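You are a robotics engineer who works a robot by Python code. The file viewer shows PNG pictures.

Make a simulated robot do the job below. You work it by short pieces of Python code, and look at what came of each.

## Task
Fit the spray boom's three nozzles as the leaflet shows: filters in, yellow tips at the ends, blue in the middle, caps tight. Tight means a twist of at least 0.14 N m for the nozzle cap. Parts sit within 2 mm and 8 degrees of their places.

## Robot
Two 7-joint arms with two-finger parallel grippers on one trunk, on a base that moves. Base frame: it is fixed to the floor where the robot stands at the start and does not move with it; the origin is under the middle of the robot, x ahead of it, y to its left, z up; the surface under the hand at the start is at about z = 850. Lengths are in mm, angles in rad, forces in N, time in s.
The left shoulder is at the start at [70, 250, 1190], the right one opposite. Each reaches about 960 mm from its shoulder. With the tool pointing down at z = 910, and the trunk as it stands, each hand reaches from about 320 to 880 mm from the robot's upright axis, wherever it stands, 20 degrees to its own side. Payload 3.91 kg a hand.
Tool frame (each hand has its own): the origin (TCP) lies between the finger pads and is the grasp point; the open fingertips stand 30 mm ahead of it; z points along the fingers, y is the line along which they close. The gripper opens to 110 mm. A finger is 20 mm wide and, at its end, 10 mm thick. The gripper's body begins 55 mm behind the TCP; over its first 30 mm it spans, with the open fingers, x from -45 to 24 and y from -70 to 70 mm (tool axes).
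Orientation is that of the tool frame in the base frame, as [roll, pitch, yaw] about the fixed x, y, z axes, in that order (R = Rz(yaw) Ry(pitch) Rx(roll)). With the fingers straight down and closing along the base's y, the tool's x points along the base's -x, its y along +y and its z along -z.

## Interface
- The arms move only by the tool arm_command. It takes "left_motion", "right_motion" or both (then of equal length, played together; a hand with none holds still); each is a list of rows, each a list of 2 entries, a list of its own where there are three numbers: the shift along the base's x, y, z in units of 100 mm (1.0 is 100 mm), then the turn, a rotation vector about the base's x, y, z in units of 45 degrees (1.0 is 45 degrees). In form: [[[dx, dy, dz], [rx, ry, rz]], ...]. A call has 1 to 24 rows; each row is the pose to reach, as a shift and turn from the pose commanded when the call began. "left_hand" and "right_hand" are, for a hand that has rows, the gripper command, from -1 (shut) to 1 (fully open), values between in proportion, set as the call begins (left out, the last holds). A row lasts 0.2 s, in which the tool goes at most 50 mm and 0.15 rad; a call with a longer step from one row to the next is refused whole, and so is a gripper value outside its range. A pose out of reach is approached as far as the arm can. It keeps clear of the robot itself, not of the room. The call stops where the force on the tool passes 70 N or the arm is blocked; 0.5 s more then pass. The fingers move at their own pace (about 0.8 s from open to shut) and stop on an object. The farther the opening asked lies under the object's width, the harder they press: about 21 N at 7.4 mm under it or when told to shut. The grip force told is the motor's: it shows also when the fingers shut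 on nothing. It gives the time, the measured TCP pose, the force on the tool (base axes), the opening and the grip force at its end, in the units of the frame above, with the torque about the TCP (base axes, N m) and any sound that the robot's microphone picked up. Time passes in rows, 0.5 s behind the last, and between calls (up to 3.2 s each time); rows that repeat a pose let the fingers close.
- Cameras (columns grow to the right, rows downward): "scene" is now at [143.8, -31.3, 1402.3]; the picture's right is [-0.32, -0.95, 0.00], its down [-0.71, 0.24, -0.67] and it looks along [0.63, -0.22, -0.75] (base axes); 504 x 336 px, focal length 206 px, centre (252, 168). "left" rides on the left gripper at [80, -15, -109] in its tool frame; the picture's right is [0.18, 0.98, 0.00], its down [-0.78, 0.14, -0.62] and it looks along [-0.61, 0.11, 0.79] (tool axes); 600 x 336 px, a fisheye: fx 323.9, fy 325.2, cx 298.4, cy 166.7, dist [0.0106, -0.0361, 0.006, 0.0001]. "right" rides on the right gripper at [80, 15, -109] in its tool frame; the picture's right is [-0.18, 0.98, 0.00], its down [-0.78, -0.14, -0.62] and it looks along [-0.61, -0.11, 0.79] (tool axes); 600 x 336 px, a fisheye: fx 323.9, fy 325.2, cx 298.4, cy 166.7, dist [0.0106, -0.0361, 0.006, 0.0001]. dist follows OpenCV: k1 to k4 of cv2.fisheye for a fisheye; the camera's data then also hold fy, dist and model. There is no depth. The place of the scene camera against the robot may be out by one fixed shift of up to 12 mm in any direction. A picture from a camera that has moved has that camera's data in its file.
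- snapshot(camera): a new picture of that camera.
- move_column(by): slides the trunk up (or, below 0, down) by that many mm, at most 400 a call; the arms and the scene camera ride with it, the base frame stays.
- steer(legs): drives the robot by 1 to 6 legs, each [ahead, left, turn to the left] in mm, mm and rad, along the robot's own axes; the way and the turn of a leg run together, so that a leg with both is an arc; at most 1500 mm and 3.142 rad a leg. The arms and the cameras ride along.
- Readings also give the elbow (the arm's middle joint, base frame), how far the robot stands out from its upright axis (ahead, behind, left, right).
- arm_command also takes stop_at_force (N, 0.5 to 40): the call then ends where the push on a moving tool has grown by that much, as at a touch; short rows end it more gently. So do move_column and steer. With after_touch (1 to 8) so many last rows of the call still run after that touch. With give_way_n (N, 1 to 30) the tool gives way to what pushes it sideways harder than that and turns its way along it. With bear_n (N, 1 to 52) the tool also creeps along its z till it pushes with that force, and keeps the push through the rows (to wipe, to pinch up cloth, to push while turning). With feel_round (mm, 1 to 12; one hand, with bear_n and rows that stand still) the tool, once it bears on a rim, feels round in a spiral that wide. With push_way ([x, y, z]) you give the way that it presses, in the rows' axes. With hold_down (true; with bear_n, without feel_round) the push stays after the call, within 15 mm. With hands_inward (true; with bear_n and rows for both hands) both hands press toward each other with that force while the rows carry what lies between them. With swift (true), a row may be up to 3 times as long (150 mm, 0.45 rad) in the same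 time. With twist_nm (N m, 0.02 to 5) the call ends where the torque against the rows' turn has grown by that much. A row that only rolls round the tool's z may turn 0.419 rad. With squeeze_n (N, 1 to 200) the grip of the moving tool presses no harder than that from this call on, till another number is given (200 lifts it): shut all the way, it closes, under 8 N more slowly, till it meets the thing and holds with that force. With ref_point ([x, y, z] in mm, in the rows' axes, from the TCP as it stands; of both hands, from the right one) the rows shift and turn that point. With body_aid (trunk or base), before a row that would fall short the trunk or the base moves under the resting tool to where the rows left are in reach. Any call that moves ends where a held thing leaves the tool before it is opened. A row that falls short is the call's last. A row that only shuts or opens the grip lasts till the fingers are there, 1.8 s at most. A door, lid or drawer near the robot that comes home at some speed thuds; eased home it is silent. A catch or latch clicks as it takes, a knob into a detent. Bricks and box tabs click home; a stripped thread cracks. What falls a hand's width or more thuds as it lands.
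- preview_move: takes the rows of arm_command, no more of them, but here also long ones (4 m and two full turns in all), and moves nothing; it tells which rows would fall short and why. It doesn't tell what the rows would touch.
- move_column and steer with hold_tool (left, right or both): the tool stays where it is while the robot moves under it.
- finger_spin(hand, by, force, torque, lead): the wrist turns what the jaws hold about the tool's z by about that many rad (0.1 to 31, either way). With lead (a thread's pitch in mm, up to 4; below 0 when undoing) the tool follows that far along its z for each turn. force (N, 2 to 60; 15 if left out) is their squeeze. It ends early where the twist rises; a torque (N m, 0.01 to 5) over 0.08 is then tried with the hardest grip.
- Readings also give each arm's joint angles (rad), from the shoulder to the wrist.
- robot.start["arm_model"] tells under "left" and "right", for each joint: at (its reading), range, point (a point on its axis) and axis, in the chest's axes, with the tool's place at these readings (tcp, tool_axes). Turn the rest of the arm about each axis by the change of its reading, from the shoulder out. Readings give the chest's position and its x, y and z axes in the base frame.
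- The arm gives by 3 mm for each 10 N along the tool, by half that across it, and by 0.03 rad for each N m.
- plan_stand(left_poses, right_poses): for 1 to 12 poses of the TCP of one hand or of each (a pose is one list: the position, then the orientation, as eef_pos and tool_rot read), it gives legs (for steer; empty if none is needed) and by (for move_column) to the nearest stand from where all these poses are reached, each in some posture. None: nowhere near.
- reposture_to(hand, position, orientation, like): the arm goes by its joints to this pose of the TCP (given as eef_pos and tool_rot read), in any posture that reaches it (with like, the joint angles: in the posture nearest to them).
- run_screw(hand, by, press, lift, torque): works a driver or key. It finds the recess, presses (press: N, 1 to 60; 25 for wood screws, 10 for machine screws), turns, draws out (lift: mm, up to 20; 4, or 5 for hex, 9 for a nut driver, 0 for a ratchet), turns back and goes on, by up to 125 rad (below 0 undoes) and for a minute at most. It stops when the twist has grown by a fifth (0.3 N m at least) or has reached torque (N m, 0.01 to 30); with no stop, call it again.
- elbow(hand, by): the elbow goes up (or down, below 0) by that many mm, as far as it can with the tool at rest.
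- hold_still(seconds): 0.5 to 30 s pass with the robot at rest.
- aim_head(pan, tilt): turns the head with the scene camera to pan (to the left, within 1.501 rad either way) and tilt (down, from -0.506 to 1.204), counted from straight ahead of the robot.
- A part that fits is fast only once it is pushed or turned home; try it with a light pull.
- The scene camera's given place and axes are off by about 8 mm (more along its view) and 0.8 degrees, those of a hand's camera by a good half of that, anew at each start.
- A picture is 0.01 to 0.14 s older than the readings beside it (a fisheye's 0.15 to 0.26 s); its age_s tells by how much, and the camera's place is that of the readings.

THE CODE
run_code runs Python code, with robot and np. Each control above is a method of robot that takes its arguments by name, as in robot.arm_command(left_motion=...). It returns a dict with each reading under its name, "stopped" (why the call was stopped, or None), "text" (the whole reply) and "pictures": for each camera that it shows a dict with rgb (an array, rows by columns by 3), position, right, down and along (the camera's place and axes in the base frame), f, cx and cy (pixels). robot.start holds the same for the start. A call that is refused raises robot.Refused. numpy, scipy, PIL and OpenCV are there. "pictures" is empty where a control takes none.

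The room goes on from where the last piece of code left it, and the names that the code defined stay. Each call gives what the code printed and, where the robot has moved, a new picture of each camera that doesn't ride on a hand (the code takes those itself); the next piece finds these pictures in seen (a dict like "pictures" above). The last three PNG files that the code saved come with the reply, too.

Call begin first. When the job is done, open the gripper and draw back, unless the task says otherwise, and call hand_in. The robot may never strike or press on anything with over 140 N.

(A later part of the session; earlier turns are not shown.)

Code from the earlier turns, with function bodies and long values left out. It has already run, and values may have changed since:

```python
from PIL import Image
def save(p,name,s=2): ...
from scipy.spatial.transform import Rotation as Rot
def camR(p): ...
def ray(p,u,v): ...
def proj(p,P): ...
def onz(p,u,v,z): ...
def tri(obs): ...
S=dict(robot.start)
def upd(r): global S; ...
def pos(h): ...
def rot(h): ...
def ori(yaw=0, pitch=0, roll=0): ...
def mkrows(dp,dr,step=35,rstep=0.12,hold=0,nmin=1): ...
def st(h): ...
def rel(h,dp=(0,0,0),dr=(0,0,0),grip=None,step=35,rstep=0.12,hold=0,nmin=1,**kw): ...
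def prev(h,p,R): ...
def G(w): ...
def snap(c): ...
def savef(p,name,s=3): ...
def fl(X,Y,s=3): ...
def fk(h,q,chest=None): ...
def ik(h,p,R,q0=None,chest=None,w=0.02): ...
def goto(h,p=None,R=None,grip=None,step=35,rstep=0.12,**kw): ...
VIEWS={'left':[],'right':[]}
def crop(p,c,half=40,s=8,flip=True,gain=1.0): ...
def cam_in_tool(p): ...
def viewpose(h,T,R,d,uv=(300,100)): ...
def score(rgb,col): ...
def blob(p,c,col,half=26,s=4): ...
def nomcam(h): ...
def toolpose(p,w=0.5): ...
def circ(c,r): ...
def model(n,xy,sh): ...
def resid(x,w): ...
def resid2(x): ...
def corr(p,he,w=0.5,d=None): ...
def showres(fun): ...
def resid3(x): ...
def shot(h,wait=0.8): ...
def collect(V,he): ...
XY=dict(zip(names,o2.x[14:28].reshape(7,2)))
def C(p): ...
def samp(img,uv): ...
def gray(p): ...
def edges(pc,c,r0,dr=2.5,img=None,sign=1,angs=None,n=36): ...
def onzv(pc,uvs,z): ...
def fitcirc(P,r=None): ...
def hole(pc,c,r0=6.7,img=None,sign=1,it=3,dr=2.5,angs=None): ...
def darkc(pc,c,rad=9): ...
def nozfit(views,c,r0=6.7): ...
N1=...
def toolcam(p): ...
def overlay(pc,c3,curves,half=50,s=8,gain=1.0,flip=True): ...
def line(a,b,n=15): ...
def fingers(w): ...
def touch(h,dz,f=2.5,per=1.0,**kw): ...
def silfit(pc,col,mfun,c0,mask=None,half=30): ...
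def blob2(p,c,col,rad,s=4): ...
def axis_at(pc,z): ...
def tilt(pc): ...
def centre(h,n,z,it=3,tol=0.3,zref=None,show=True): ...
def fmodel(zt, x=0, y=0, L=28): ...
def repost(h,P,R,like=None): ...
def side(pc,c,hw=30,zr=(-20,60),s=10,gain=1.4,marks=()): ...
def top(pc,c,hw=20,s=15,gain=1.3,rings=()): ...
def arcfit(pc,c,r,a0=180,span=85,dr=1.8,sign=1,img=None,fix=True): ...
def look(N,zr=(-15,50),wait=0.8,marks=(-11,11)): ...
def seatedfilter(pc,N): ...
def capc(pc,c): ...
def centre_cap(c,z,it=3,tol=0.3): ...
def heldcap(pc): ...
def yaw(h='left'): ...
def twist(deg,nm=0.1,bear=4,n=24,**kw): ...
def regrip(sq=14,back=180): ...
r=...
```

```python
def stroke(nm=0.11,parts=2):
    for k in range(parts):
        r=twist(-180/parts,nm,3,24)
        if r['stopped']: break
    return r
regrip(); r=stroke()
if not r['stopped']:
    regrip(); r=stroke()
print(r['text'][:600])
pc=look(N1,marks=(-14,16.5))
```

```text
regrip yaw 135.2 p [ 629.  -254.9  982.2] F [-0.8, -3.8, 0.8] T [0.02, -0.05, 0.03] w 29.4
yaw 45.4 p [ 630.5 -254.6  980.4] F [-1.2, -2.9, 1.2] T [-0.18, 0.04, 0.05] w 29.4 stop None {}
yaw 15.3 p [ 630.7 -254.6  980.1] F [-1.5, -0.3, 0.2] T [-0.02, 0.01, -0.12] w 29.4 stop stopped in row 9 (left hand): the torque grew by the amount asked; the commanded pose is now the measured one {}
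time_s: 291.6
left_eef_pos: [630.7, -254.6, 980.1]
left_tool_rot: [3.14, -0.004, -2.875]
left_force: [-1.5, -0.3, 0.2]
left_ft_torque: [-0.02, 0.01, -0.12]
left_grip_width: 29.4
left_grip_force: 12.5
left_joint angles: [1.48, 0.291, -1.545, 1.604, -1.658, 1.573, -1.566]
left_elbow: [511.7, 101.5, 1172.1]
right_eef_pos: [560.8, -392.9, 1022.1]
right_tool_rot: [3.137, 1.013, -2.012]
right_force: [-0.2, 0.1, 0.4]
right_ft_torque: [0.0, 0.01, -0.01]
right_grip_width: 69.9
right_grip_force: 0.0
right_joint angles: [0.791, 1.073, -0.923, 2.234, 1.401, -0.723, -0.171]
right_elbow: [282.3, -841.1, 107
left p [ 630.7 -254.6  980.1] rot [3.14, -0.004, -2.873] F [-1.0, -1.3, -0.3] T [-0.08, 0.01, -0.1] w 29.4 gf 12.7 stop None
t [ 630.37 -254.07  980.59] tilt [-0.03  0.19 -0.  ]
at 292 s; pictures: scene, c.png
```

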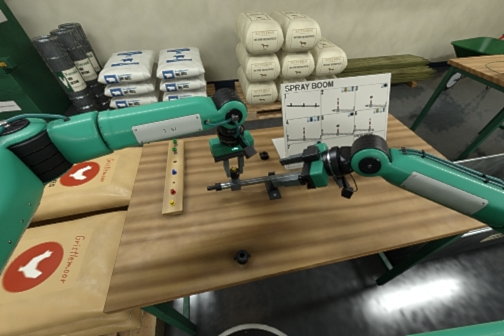

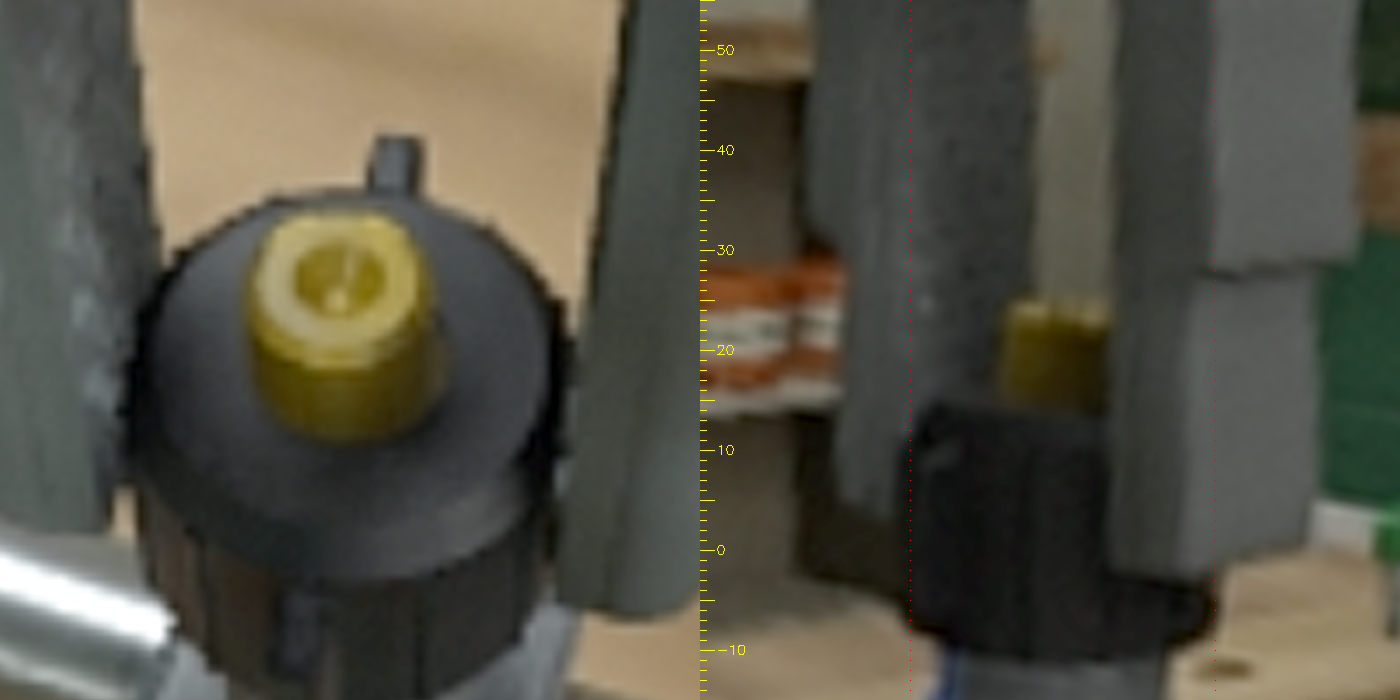

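```python
def tq(n=4):
    v=[]
    for k in range(n):
        upd(robot.hold_still(seconds=0.5)); v.append(S['left_ft_torque'][2])
    return np.mean(v),np.std(v)
def tighten(target=0.22,step=0.3,nmax=14):
    for k in range(nmax):
        rel('left',dr=(0,0,-np.radians(step)),nmin=2,hold=1); t,s=tq(3)
        print(k,'q7',S['left_joint angles'][6],'yaw',round(yaw(),2),'Tz',round(t,3),'+-',round(s,3),'F',S['left_force'])
        if t>=target: break
    return t
print(tq()); t=tighten(0.22,0.3,10)
```

```text
(np.float64(-0.13), np.float64(0.0223606797749979))
0 q7 -1.566 yaw 15.39 Tz -0.113 +- 0.012 F [-0.1, -0.3, 0.6]
1 q7 -1.567 yaw 15.27 Tz 0.0 +- 0.008 F [-0.7, 0.3, 0.6]
2 q7 -1.573 yaw 15.05 Tz 0.107 +- 0.012 F [-1.2, -0.1, -0.2]
3 q7 -1.578 yaw 14.82 Tz 0.133 +- 0.009 F [-0.5, -0.9, -0.1]
4 q7 -1.583 yaw 14.59 Tz 0.133 +- 0.009 F [-0.1, 0.1, 0.5]
5 q7 -1.583 yaw 14.19 Tz 0.123 +- 0.029 F [-1.5, -0.7, 0.5]
6 q7 -1.588 yaw 14.13 Tz 0.173 +- 0.031 F [-1.0, -0.7, -0.1]
7 q7 -1.593 yaw 13.61 Tz 0.14 +- 0.008 F [-0.5, -0.7, -0.6]
8 q7 -1.602 yaw 13.38 Tz 0.123 +- 0.012 F [-1.0, -1.0, -0.6]
9 q7 -1.609 yaw 13.04 Tz 0.13 +- 0.014 F [-0.6, -1.1, 0.3]
at 316 s; pictures: scene
```

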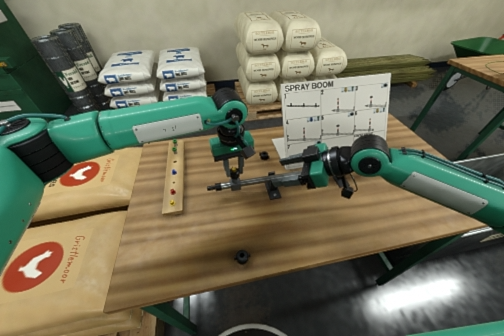

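```python
def wingview(a):
    tc=toolcam(a); return crop(a,proj(tc,(0,0,22)),55,5,gain=1.8)
ims=[wingview(shot('left',0))]
for k in range(5):
    rel('left',dr=(0,0,-np.radians(2.5)),nmin=5,hold=1); t,s=tq(3)
    print(k,'yaw',round(yaw(),2),'Tz',round(t,3),'+-',round(s,3),'F',S['left_force'])
    if t>0.22: break
ims.append(wingview(shot('left',0)))
Image.fromarray(np.hstack(ims)).save('c.png')
```

```text
0 yaw 10.35 Tz 0.117 +- 0.026 F [-1.3, -1.1, 0.3]
1 yaw 8.0 Tz 0.143 +- 0.009 F [-1.2, -1.0, -0.6]
2 yaw 5.59 Tz 0.187 +- 0.024 F [-0.2, 0.6, 0.0]
3 yaw 3.13 Tz 0.203 +- 0.026 F [-1.5, -0.5, -0.4]
4 yaw 0.84 Tz 0.157 +- 0.031 F [-0.1, -1.0, 0.0]
at 331 s; pictures: scene, c.png
```

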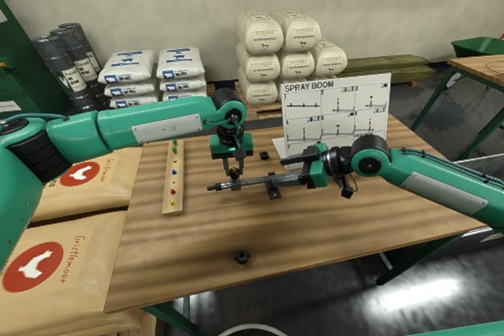

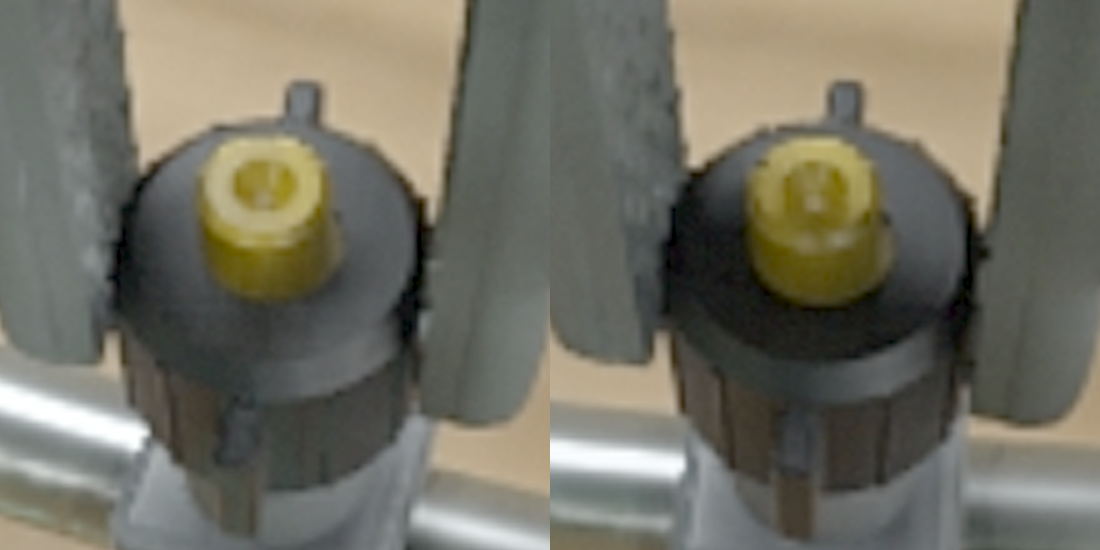

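```python
rel('left',grip=-1,squeeze_n=22,hold=4); st('left'); print(tq(6))
def tighten(target=0.225,step=2.5,nmax=6):
    for k in range(nmax):
        rel('left',dr=(0,0,-np.radians(step)),nmin=5,hold=1); t,s=tq(6)
        print(k,'yaw',round(yaw(),2),'Tz',round(t,3),'+-',round(s,3),'F',S['left_force'],'gf',S['left_grip_force'])
        if t>=target: break
    return t
ims=[wingview(shot('left',0))]
t=tighten()
ims.append(wingview(shot('left',0)))
Image.fromarray(np.hstack(ims)).save('c.png')
```

```text
left p [ 632.  -254.8  980.8] rot [-3.138, -0.001, -3.131] F [-0.4, 0.0, -0.3] T [-0.13, 0.1, 0.26] w 29.2 gf 20.3 stop None
(np.float64(0.21166666666666667), np.float64(0.032871804872193364))
0 yaw -1.87 Tz 0.223 +- 0.03 F [-0.6, -0.2, -0.2] gf 21.1
1 yaw -4.39 Tz 0.267 +- 0.056 F [3.1, -0.8, -0.7] gf 21.0
at 343 s; pictures: scene, c.png
```

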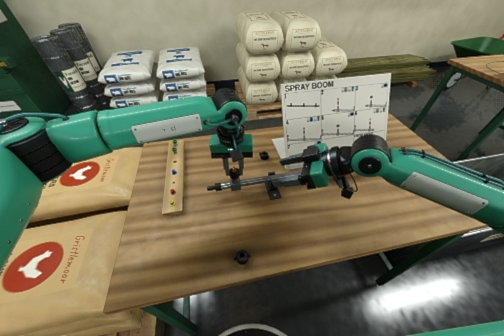

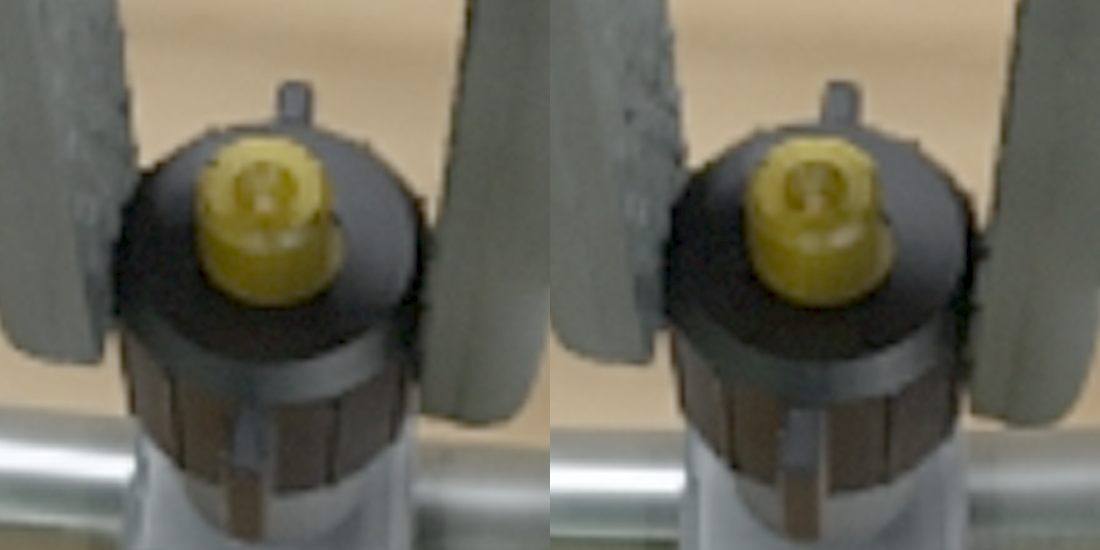

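```python
rel('left',grip=G(55),hold=3); rel('left',(0,0,45),nmin=5); pc=look(N1,zr=(-25,45),marks=()); CAP1=VIEWS['left'][-1]
rel('left',(0,0,40))
N2=np.array([653,-502,949.5]); 
print(S['chest position'])
for P_,y in [((*XY['f2'],915.5),0),((*XY['f3'],915.5),0),((*N2[:2],1040),0),((*N2[:2],980),180),((798,-377,888),90),((431,-260,888),60)]:
    qq,e1,e2=ik('left',np.array(P_),ori(y,0),np.array([1.48,.3,-1.5,1.5,-1.65,1.57,-1.6+np.radians(y)])); print(P_,y,qq,round(e1,1),round(e2,3))
```

```text
left p [ 632.1 -253.  1026.2] rot [-3.141, -0.001, 3.056] F [0.1, -0.1, -0.7] T [0.04, 0.0, 0.01] w 55.5 gf 0.1 stop None
t [ 631.39 -253.22 1025.83] tilt [-0.06  0.01  0.  ]
[60.4, -249.3, 1207.1]
(np.float64(842.802766700023), np.float64(-25.709843114455555), 915.5) 0 [ 1.42  0.34 -1.53  0.8  -1.67  1.46 -2.69] 0.0 0.0
(np.float64(892.7297847883318), np.float64(-20.091376212433342), 915.5) 0 [ 1.44  0.11 -1.58  0.29 -1.59  1.42 -2.95] 3.6 0.018
(np.float64(653.0), np.float64(-502.0), 1040) 0 [ 1.61 -0.35 -1.57  0.85 -1.53  1.56 -1.94] 6.6 0.032
(np.float64(653.0), np.float64(-502.0), 980) 180 [ 1.5  -0.35 -1.57  0.85 -1.64  1.51  1.2 ] 6.9 0.032
(798, -377, 888) 90 [ 1.38 -0.35 -1.57  0.32 -1.69  1.38 -0.89] 8.8 0.041
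(431, -260, 888) 60 [ 1.3   0.3  -1.69  2.09 -1.9   1.53 -0.29] 0.0 0.0
at 348 s; pictures: scene, c.png
```

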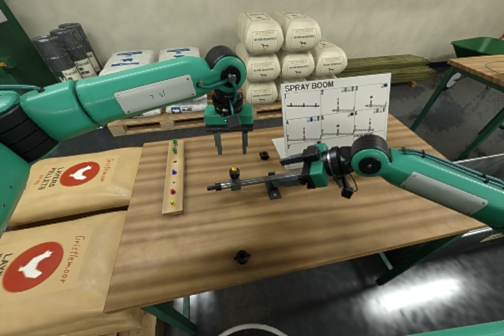

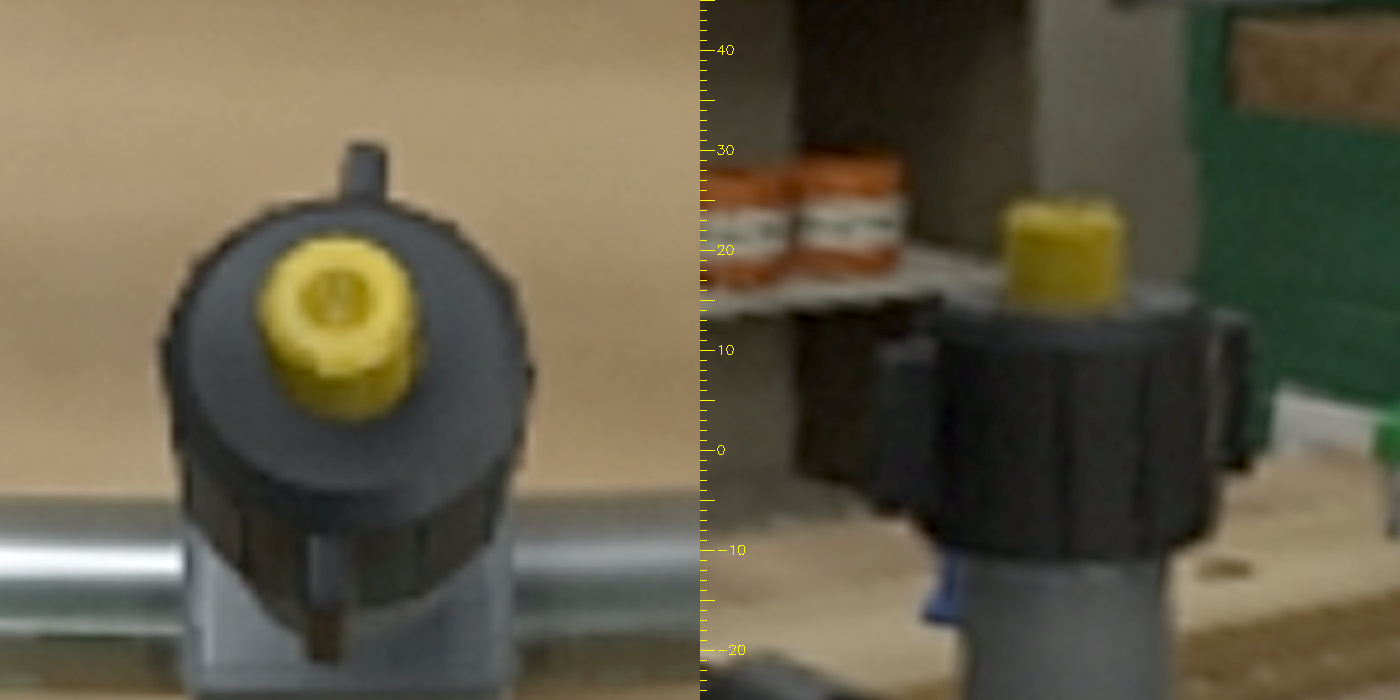

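```python
N3=np.array([674,-751,949.5]); CB=np.array([431,-260,874.2]); CC=np.array([798,-377,874.2])
def chest(x,y,hd,z=1200): return (np.array([x+3,y,z]),Rot.from_euler('z',hd,degrees=True).as_matrix())
for stand in [(70,-400,-10),(80,-500,-10),(80,-480,-15),(80,-560,-10)]:
    ch=chest(*stand); print('stand',stand)
    for nm,P_,y in [('f2',(*XY['f2'],915.5),30),('f3',(*XY['f3'],915.5),30),('y1',(*XY['y1'],903),30),('N2',(*N2[:2],1040),0),('N2',(*N2[:2],980),-45),('N3',(*N3[:2],1040),0),('N3',(*N3[:2],980),135),('CC',(798,-377,888),90),('CB',(431,-260,888),60)]:
        qq,e1,e2=ik('left',np.array(P_),ori(y,0),np.array([1.48,.3,-1.5,1.5,-1.65,1.57,-1.6+np.radians(y)]),ch); print('  ',nm,y,qq,round(e1,1),round(e2,3))
    for nm,N in [('N2',N2),('N3',N3)]:
        qq,e1,e2=ik('right',N+[-71,-139,72],ori(65,58),np.array(S['right_joint angles']),ch); print('   obs',nm,qq,round(e1,1),round(e2,3),fk('right',qq,ch)[2][3])
```

```text
stand (70, -400, -10)
   f2 30 [ 1.39  0.89 -1.51  1.07 -1.63  1.45 -2.26] 0.0 0.0
   f3 30 [ 1.4   0.73 -1.5   0.74 -1.63  1.45 -2.43] 0.0 0.0
   y1 30 [ 1.34  1.37 -1.62  2.02 -1.73  1.35 -1.78] 0.0 0.0
   N2 0 [ 1.55  0.28 -1.47  1.54 -1.59  1.66 -1.71] 0.0 0.0
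   N2 -45 [ 1.48  0.29 -1.53  1.54 -1.66  1.59 -2.5 ] 0.0 0.0
   N3 0 [ 1.62 -0.35 -1.57  0.7  -1.53  1.52 -1.92] 16.0 0.076
   N3 135 [ 1.51 -0.35 -1.57  0.69 -1.62  1.47  0.44] 16.0 0.076
   CC 90 [ 1.38  0.41 -1.57  1.17 -1.7   1.44 -0.62] 0.0 0.0
   CB 60 [ 1.26  0.96 -1.7   2.46 -1.99  1.47 -0.38] 0.6 0.003
   obs N2 [ 0.83  0.96 -0.86  2.01  1.72 -0.89 -0.57] 0.0 0.0 [  222.87 -1003.69  1047.6 ]
   obs N3 [ 0.7   1.09 -0.55  1.52  2.11 -1.29 -1.16] 0.0 0.0 [  169.26 -1025.47  1063.77]
stand (80, -500, -10)
   f2 30 [ 1.37  0.98 -1.5   0.97 -1.61  1.44 -2.46] 0.0 0.0
   f3 30 [ 1.39  0.79 -1.48  0.59 -1.61  1.45 -2.64] 0.1 0.0
   y1 30 [ 1.34  1.55 -1.63  1.93 -1.68  1.31 -2.04] 0.0 0.0
   N2 0 [ 1.54  0.53 -1.46  1.77 -1.57  1.67 -1.74] 0.0 0.0
   N2 -45 [ 1.47  0.54 -1.52  1.77 -1.65  1.59 -2.53] 0.0 0.0
   N3 0 [ 1.57 -0.11 -1.48  1.05 -1.61  1.65 -1.8 ] 0.0 0.0
   N3 135 [ 1.49 -0.11 -1.53  1.05 -1.66  1.57  0.55] 0.0 0.0
   CC 90 [ 1.37  0.63 -1.57  1.34 -1.7   1.42 -0.68] 0.0 0.0
   CB 60 [ 1.26  1.31 -1.74  2.46 -1.92  1.36 -0.72] 14.8 0.065
   obs N2 [ 0.91  0.8  -1.01  2.1   1.42 -0.84 -0.24] 0.0 0.0 [  290.68 -1068.66  1032.41]
   obs N3 [ 0.69  1.09 -0.63  1.77  2.02 -1.1  -0.97] 0.0 0.0 [  180.43 -1123.89  1060.2 ]
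stand (80, -480, -15)
   f2 30 [ 1.36  1.13 -1.5   1.1  -1.6   1.42 -2.39] 0.0 0.0
   f3 30 [ 1.37  0.96 -1.48  0.79 -1.6   1.44 -2.54] 0.0 0.0
   y1 30 [ 1.34  1.66 -1.66  2.   -1.69  1.28 -2.  ] 0.0 0.0
   N2 0 [ 1.54  0.61 -1.46  1.81 -1.57  1.67 -1.68] 0.0 0.0
   N2 -45 [ 1.46  0.61 -1.52  1.81 -1.65  1.58 -2.47] 0.0 0.0
   N3 0 [ 1.57 -0.04 -1.48  1.09 -1.61  1.65 -1.75] 0.0 0.0
   N3 135 [ 1.49 -0.04 -1.53  1.09 -1.66  1.58  0.6 ] 0.0 0.0
   CC 90 [ 1.36  0.73 -1.57  1.41 -1.7   1.42 -0.62] 0.0 0.0
   CB 60 [ 1.25  1.34 -1.75  2.46 -1.9   1.35 -0.68] 24.8 0.11
   obs N2 [ 0.94  0.72 -1.02  2.03  1.49 -0.88 -0.34] 0.0 0.0 [  267.71 -1046.94  1027.1 ]
   obs N3 [ 0.79  0.95 -0.68  1.67  1.98 -1.19 -0.99] 0.0 0.0 [  177.55 -1093.03  1043.02]
stand (80, -560, -10)
   f2 30 [ 1.37  0.99 -1.48  0.82 -1.6   1.44 -2.62] 0.0 0.0
   f3 30 [ 1.41  0.69 -1.46  0.22 -1.61  1.45 -2.91] 0.4 0.002
   y1 30 [ 1.35  1.61 -1.64  1.83 -1.64  1.29 -2.21] 0.0 0.0
   N2 0 [ 1.54  0.68 -1.46  1.85 -1.57  1.67 -1.8 ] 0.0 0.0
   N2 -45 [ 1.46  0.68 -1.52  1.85 -1.65  1.58 -2.59] 0.0 0.0
   N3 0 [ 1.56  0.05 -1.48  1.27 -1.6   1.65 -1.76] 0.0 0.0
   N3 135 [ 1.48  0.06 -1.53  1.26 -1.66  1.58  0.6 ] 0.0 0.0
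   CC 90 [ 1.36  0.74 -1.56  1.37 -1.69  1.41 -0.76] 0.0 0.0
   CB 60 [ 1.25  1.53 -1.74  2.46 -1.92  1.29 -0.94] 10.5 0.046
   obs N2 [ 0.94  0.66 -1.06  2.1   1.24 -0.87 -0.07] 0.0 0.0 [  330.55 -1091.    1016.43]
   obs N3 [ 0.74  1.04 -0.71  1.87  1.92 -1.   -0.82] 0.0 0.0 [  199.22 -1177.13  1054.27]
at 348 s; pictures: none, as the robot has not moved
```

```python
rel('right',(-10,-20,60)); goto('left',[600,-200,1090],ori(10,0))
r=upd(robot.steer(legs=[[5,-140,0],[0,0,-0.148]])); print(r['stopped'],S['robot x, y, heading']); st('left'); st('right')
R=ori(65,58); goto('right',N2+[-71,-139,132],R); goto('right',N2+[-71,-139,72],R); print(S['right_joint angles'],S['right_elbow'])
NV=[]
for y,pi,d,uv in [(0,30,230,(300,90)),(0,0,200,(300,90)),(90,0,200,(300,90)),(175,0,200,(300,90))]:
    R=ori(y,pi); P=viewpose('left',N2,R,d,uv); goto('left',P,R); NV.append(shot('left'))
for k in range(2):
    N2,res=nozfit(NV,N2); print(N2,res)
pc=look(N2)
```

```text
None [61.2, -386.0, -0.142]
left p [ 607.8 -419.8 1087.2] rot [3.141, -0.004, -3.109] F [0.6, -0.6, -0.2] T [-0.04, 0.03, 0.0] w 55.5 gf 0.0 stop None
right p [ 526.6 -623.3 1082.1] rot [3.141, 1.011, -2.155] F [0.1, 0.6, 0.2] T [-0.02, 0.01, 0.01] w 69.9 gf 0.0 stop None
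[0.803, 1.019, -0.846, 2.012, 1.754, -0.864, -0.614] [211.4, -1001.0, 1059.2]
   [ 654.29 -502.45  949.5 ] 6.8 0.13
   [ 655.37 -502.04  949.5 ] 7.0 0.14
   [ 655.   -502.28  949.5 ] 7.11 0.15
   [ 654.84 -503.88  949.5 ] 6.99 0.16
[ 654.97 -502.68  949.61] [array([-0.5,  0.6]), array([-0.9, -0.7]), array([ 0.2, -0.5]), array([-1.9, -0.3])]
   [ 654.13 -502.45  949.61] 6.79 0.13
   [ 655.32 -502.05  949.61] 7.0 0.14
   [ 655.01 -502.34  949.61] 7.1 0.15
   [ 654.89 -503.87  949.61] 6.98 0.15
[ 654.96 -502.68  949.61] [array([-0.5,  0.6]), array([-0.9, -0.7]), array([ 0.2, -0.5]), array([-1.9, -0.3])]
left p [ 654.5 -501.5 1023.2] rot [3.14, 0.002, -0.091] F [1.0, 0.2, 0.3] T [-0.01, -0.01, 0.0] w 55.5 gf 0.0 stop None
t [ 655.62 -501.01 1023.29] tilt [-0.05  0.12  0.  ]
at 367 s; pictures: scene, c.png
```

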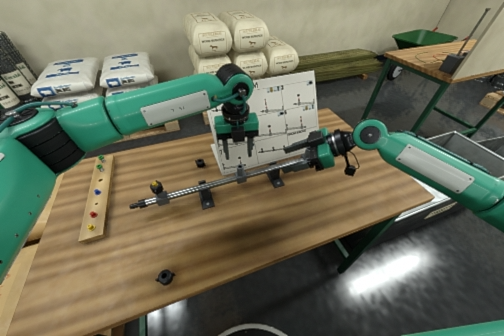

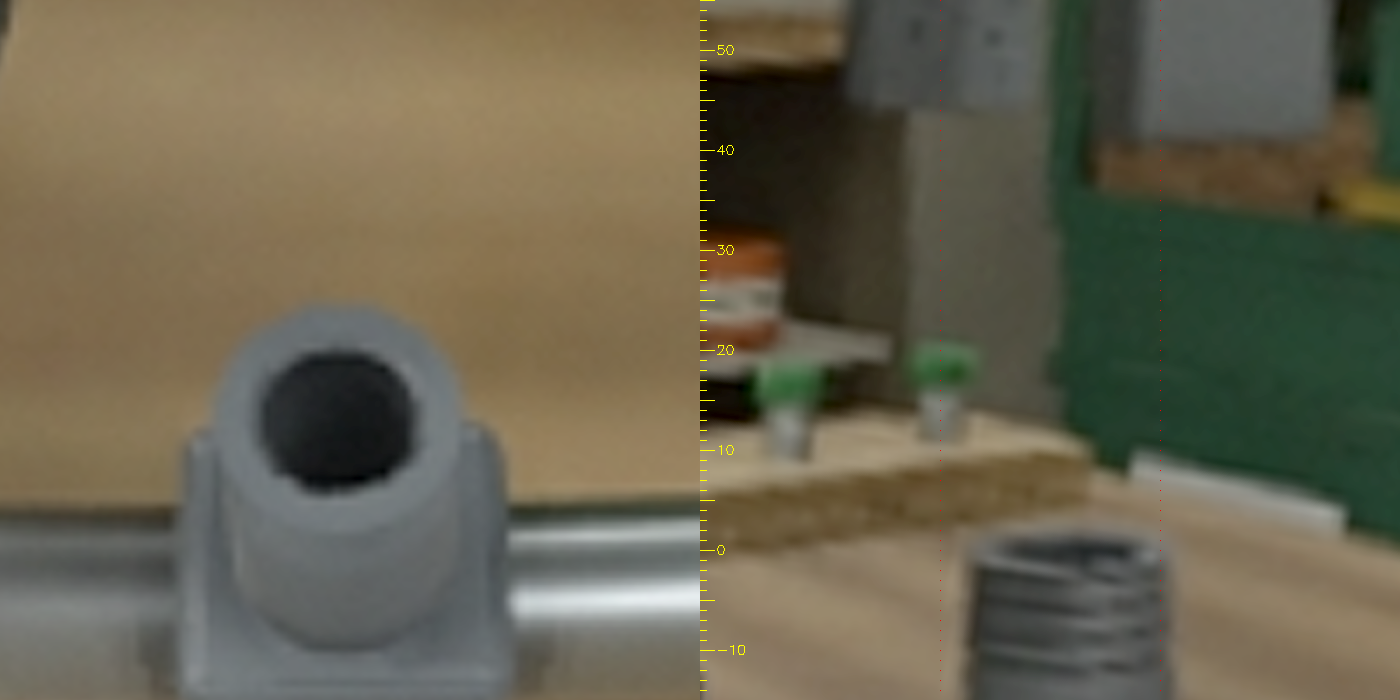

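```python
goto('left',[640,-430,1070],ori(90,0)); goto('left',[760,-100,1060],ori(25,0),grip=G(36))
prev('left',[*XY['f3'],915],ori(25,0))
goto('left',[*XY['f3'],980],ori(25,0)); goto('left',[*XY['f3'],932],ori(25,0)); print(S['left_joint angles'])
pc,xy=centre('left','f3',932,2); i1=np.array(Image.open('c.png'))
rel('left',(0,0,915.8-pc['t'][2]),nmin=4,stop_at_force=5); st('left')
pc,xy=centre('left','f3',915.8)
Image.fromarray(np.hstack([i1,np.array(Image.open('c.png'))])).save('c.png')
```

```text
every row is in reach
[1.415, 0.649, -1.459, 0.691, -1.67, 1.482, -2.527]
f3 xy [892.98 -20.45] fit [0.46 0.5 ] off [ 0.42 -0.93] z 934.59 tilt [ 0.29 -0.09  0.  ]
f3 xy [892.07 -20.86] fit [0.45 0.56] off [-0.17 -0.38] z 931.77 tilt [ 0.32 -0.05  0.  ]
left p [891.4 -21.  916.8] rot [3.134, 0.004, -2.711] F [0.3, 0.2, 1.1] T [0.04, 0.02, 0.02] w 36.4 gf 0.1 stop None
f3 xy [892.56 -21.1 ] fit [0.33 0.88] off [ 0.6  -0.34] z 916.47 tilt [ 0.34 -0.13  0.  ]
f3 xy [890.84 -20.85] fit [0.38 0.86] off [-0.09  0.16] z 915.52 tilt [ 0.37 -0.01  0.  ]
at 382 s; pictures: scene, c.png
```

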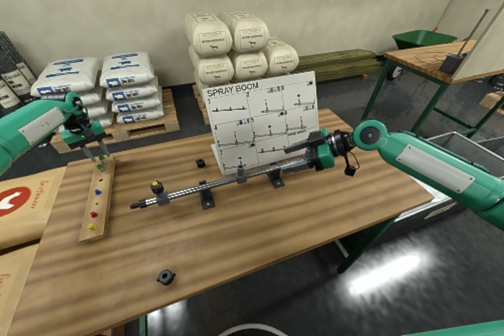

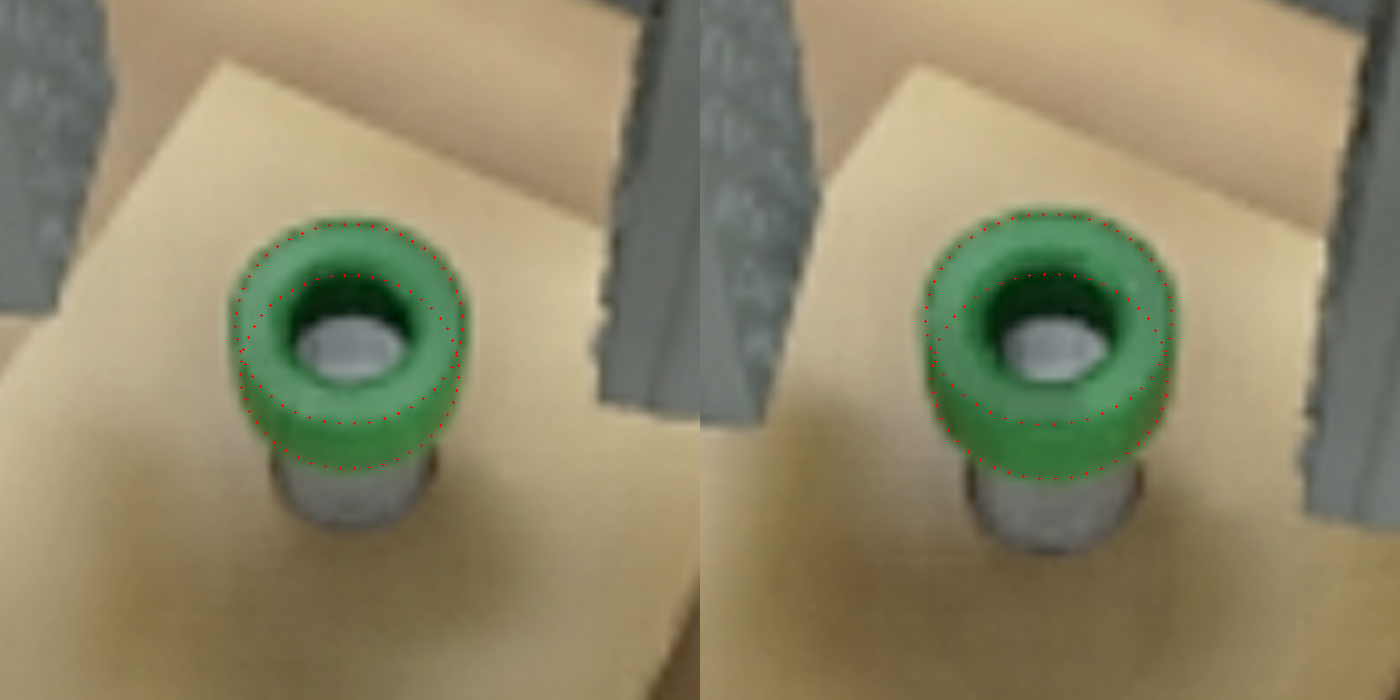

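```python
rel('left',grip=-1,squeeze_n=14,hold=8); st('left')
r=rel('left',(0,0,30),nmin=10,stop_at_force=6); st('left')
assert not r['stopped'] and 15<S['left_grip_width']<19
rel('left',(-10,0,50)); goto('left',[740,-130,1060],ori(10,0)); goto('left',[*N2[:2],1060],ori(0,0)); goto('left',[*N2[:2],1025],ori(0,0))
def alignfilter(N):
    pc=look(N); hc,r_,res=arcfit(pc,N,7.0); fb=axis_at(pc,pc['t'][2]-55); fc,r_,res2=arcfit(pc,fb,6.0,sign=0,span=90)
    print('hole',hc,round(res,2),'axis',fb,'filter',fc,round(res2,2),'d',(hc-fc)[:2])
    Image.fromarray(np.hstack([top(pc,hc,15,20,rings=(7,11)),top(pc,fb,15,20,rings=(6,))])).save('c0.png'); return hc,fb,fc
hc,fb,fc=alignfilter(N2)
```

```text
left p [892.1 -22.1 914. ] rot [3.138, 0.005, -2.711] F [0.0, 1.0, -0.3] T [0.02, 0.0, 0.04] w 16.1 gf 12.1 stop None
left p [892.5 -19.8 945.4] rot [3.138, 0.005, -2.711] F [0.7, -0.8, 0.9] T [-0.01, 0.02, 0.0] w 16.1 gf 12.2 stop None
left p [ 654.3 -502.5 1026.8] rot [-3.141, -0.002, -3.139] F [-0.2, -0.2, 0.5] T [0.01, 0.0, -0.03] w 16.1 gf 12.3 stop None
t [ 654.14 -502.22 1026.93] tilt [-0.08  0.13  0.  ]
hole [ 655.2  -501.99  949.61] 0.1 axis [ 654.01 -502.3   971.93] filter [ 653.99 -502.21  971.93] 0.19 d [1.22 0.21]
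at 394 s; pictures: scene, c.png, c0.png
```

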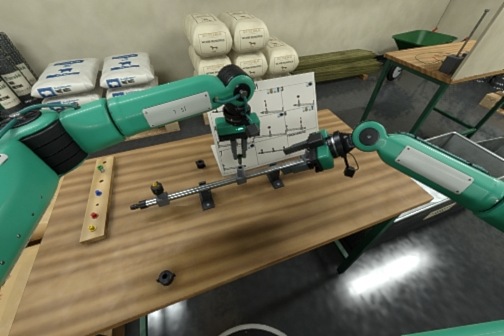

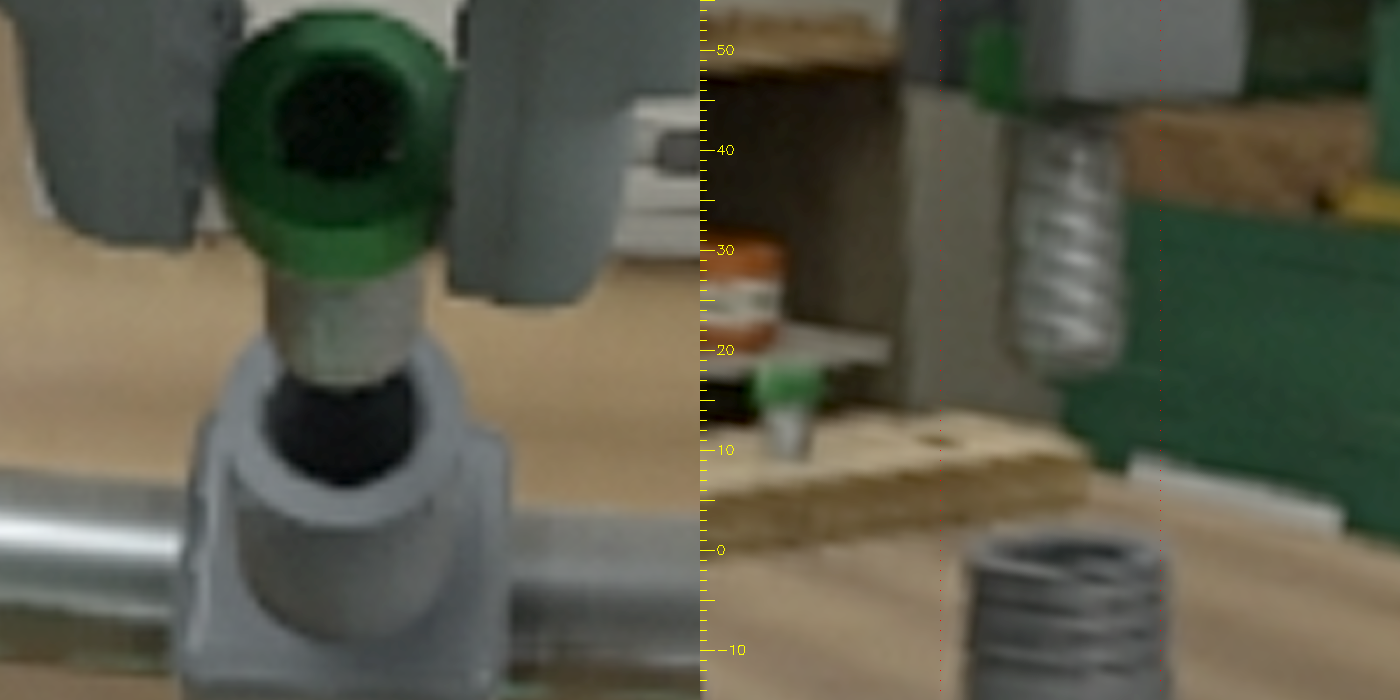

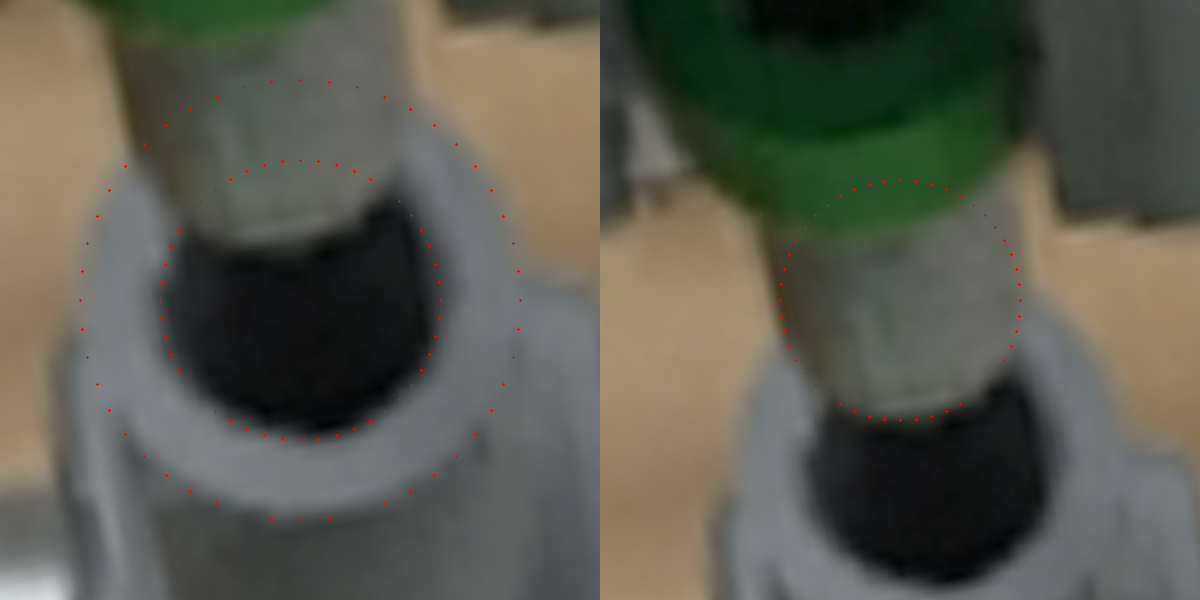

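```python
rel('left',(0.4,0.2,-14),nmin=4,stop_at_force=4); st('left')
r=touch('left',-24,3,1.2); st('left')
if not r['stopped']:
    r=rel('left',(0,0,-10),nmin=14,stop_at_force=3); st('left')
pc=look(N2); Image.open('c.png').save('c0.png')
if pc['t'][2]<983:
    rel('left',grip=G(30),hold=3); rel('left',(0,0,25),nmin=4); pc=look(N2)
```

```text
left p [ 655.5 -502.3 1010.2] rot [-3.141, -0.002, -3.139] F [0.5, -0.3, -0.1] T [-0.02, -0.01, 0.05] w 16.1 gf 12.1 stop None
left p [ 654.7 -501.   995.5] rot [-3.141, -0.002, -3.139] F [-0.3, 0.4, 0.1] T [-0.01, -0.05, -0.01] w 16.1 gf 12.3 stop stopped in row 15 (left hand): the force on the tool changed by as much as was asked; the commanded pose now lies on the row's line, as far along as the tool got
left p [ 654.8 -501.   995.7] rot [-3.141, -0.002, -3.139] F [0.7, -0.1, 0.2] T [0.0, -0.02, 0.0] w 16.1 gf 11.9 stop None
t [ 655.12 -500.75  996.05] tilt [-0.09  0.11  0.  ]
at 400 s; pictures: scene, c.png, c0.png
```

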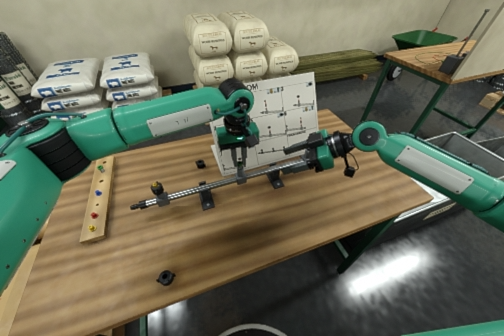

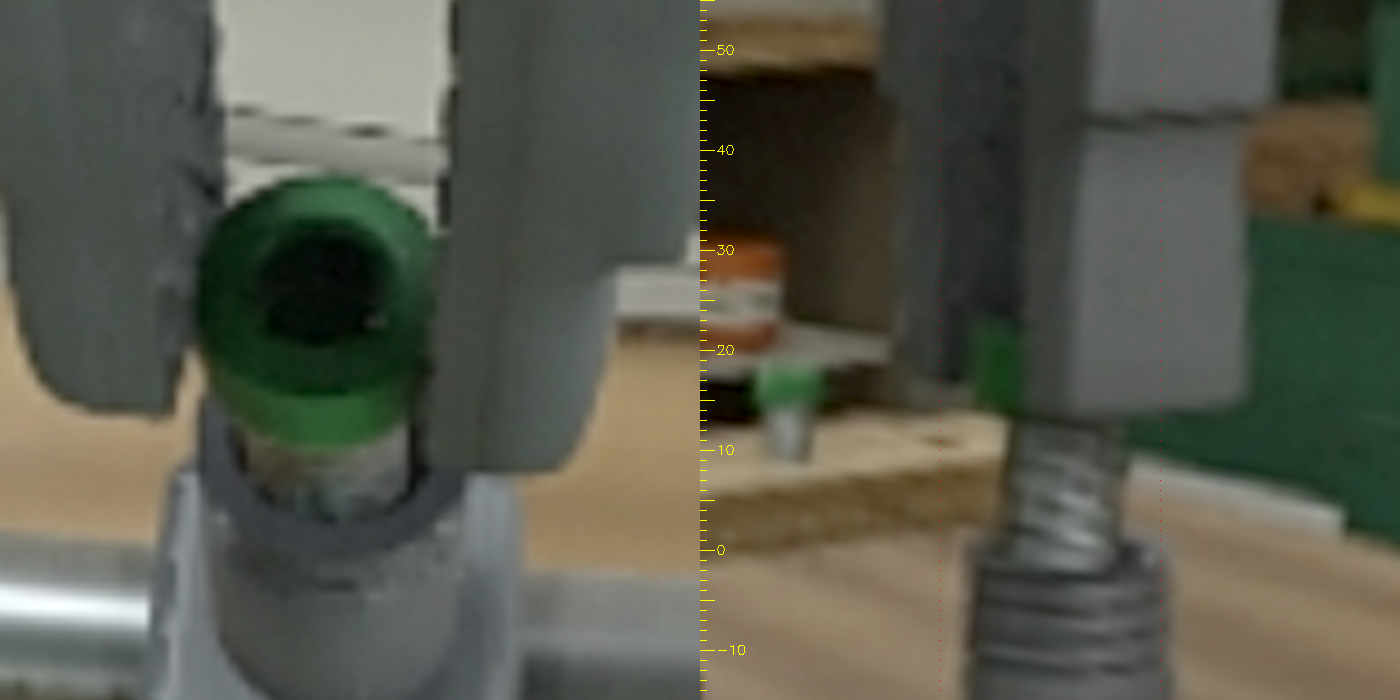

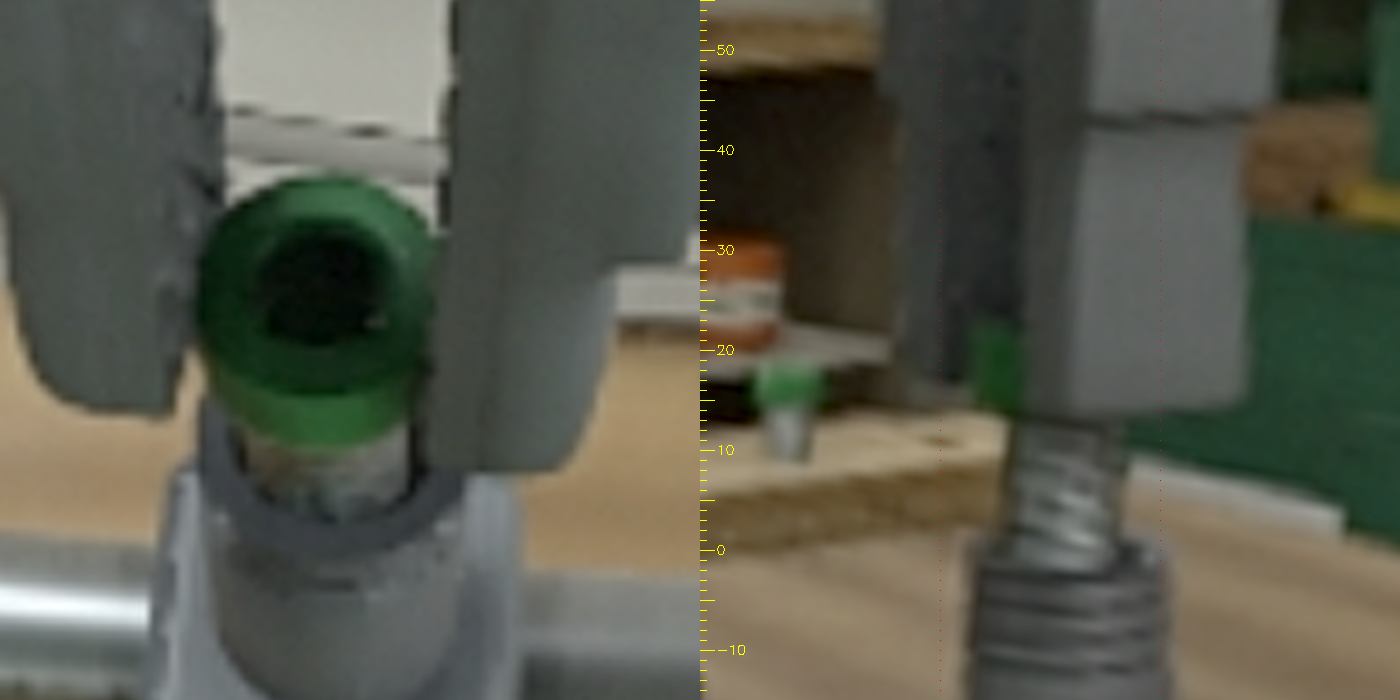

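```python
r=rel('left',(0.4,-0.2,-17),nmin=22,stop_at_force=3.5); st('left')
pc=look(N2); Image.open('c.png').save('c0.png')
if pc['t'][2]<983:
    rel('left',grip=G(30),hold=3); rel('left',(0,0,25),nmin=4); pc=look(N2)
```

```text
left p [ 655.3 -501.1  980.9] rot [-3.141, -0.002, -3.139] F [-0.1, 0.2, 0.5] T [-0.04, -0.02, 0.03] w 16.1 gf 11.9 stop stopped in row 22 (left hand): the force on the tool changed by as much as was asked; the commanded pose now lies on the row's line, as far along as the tool got
left p [ 655.3 -501.1  980.9] rot [-3.141, -0.002, -3.139] F [-1.4, 0.1, 0.1] T [-0.02, -0.03, 0.02] w 16.1 gf 12.2 stop None
t [ 654.87 -501.07  980.86] tilt [-0.11  0.14  0.  ]
left p [ 655.6 -502.4 1007.4] rot [3.141, -0.003, -3.139] F [-0.5, 0.1, 0.7] T [0.0, 0.01, 0.03] w 29.8 gf 0.1 stop None
t [ 655.57 -502.26 1006.61] tilt [ 0.02  0.12 -0.  ]
at 409 s; pictures: scene, c0.png, c.png
```

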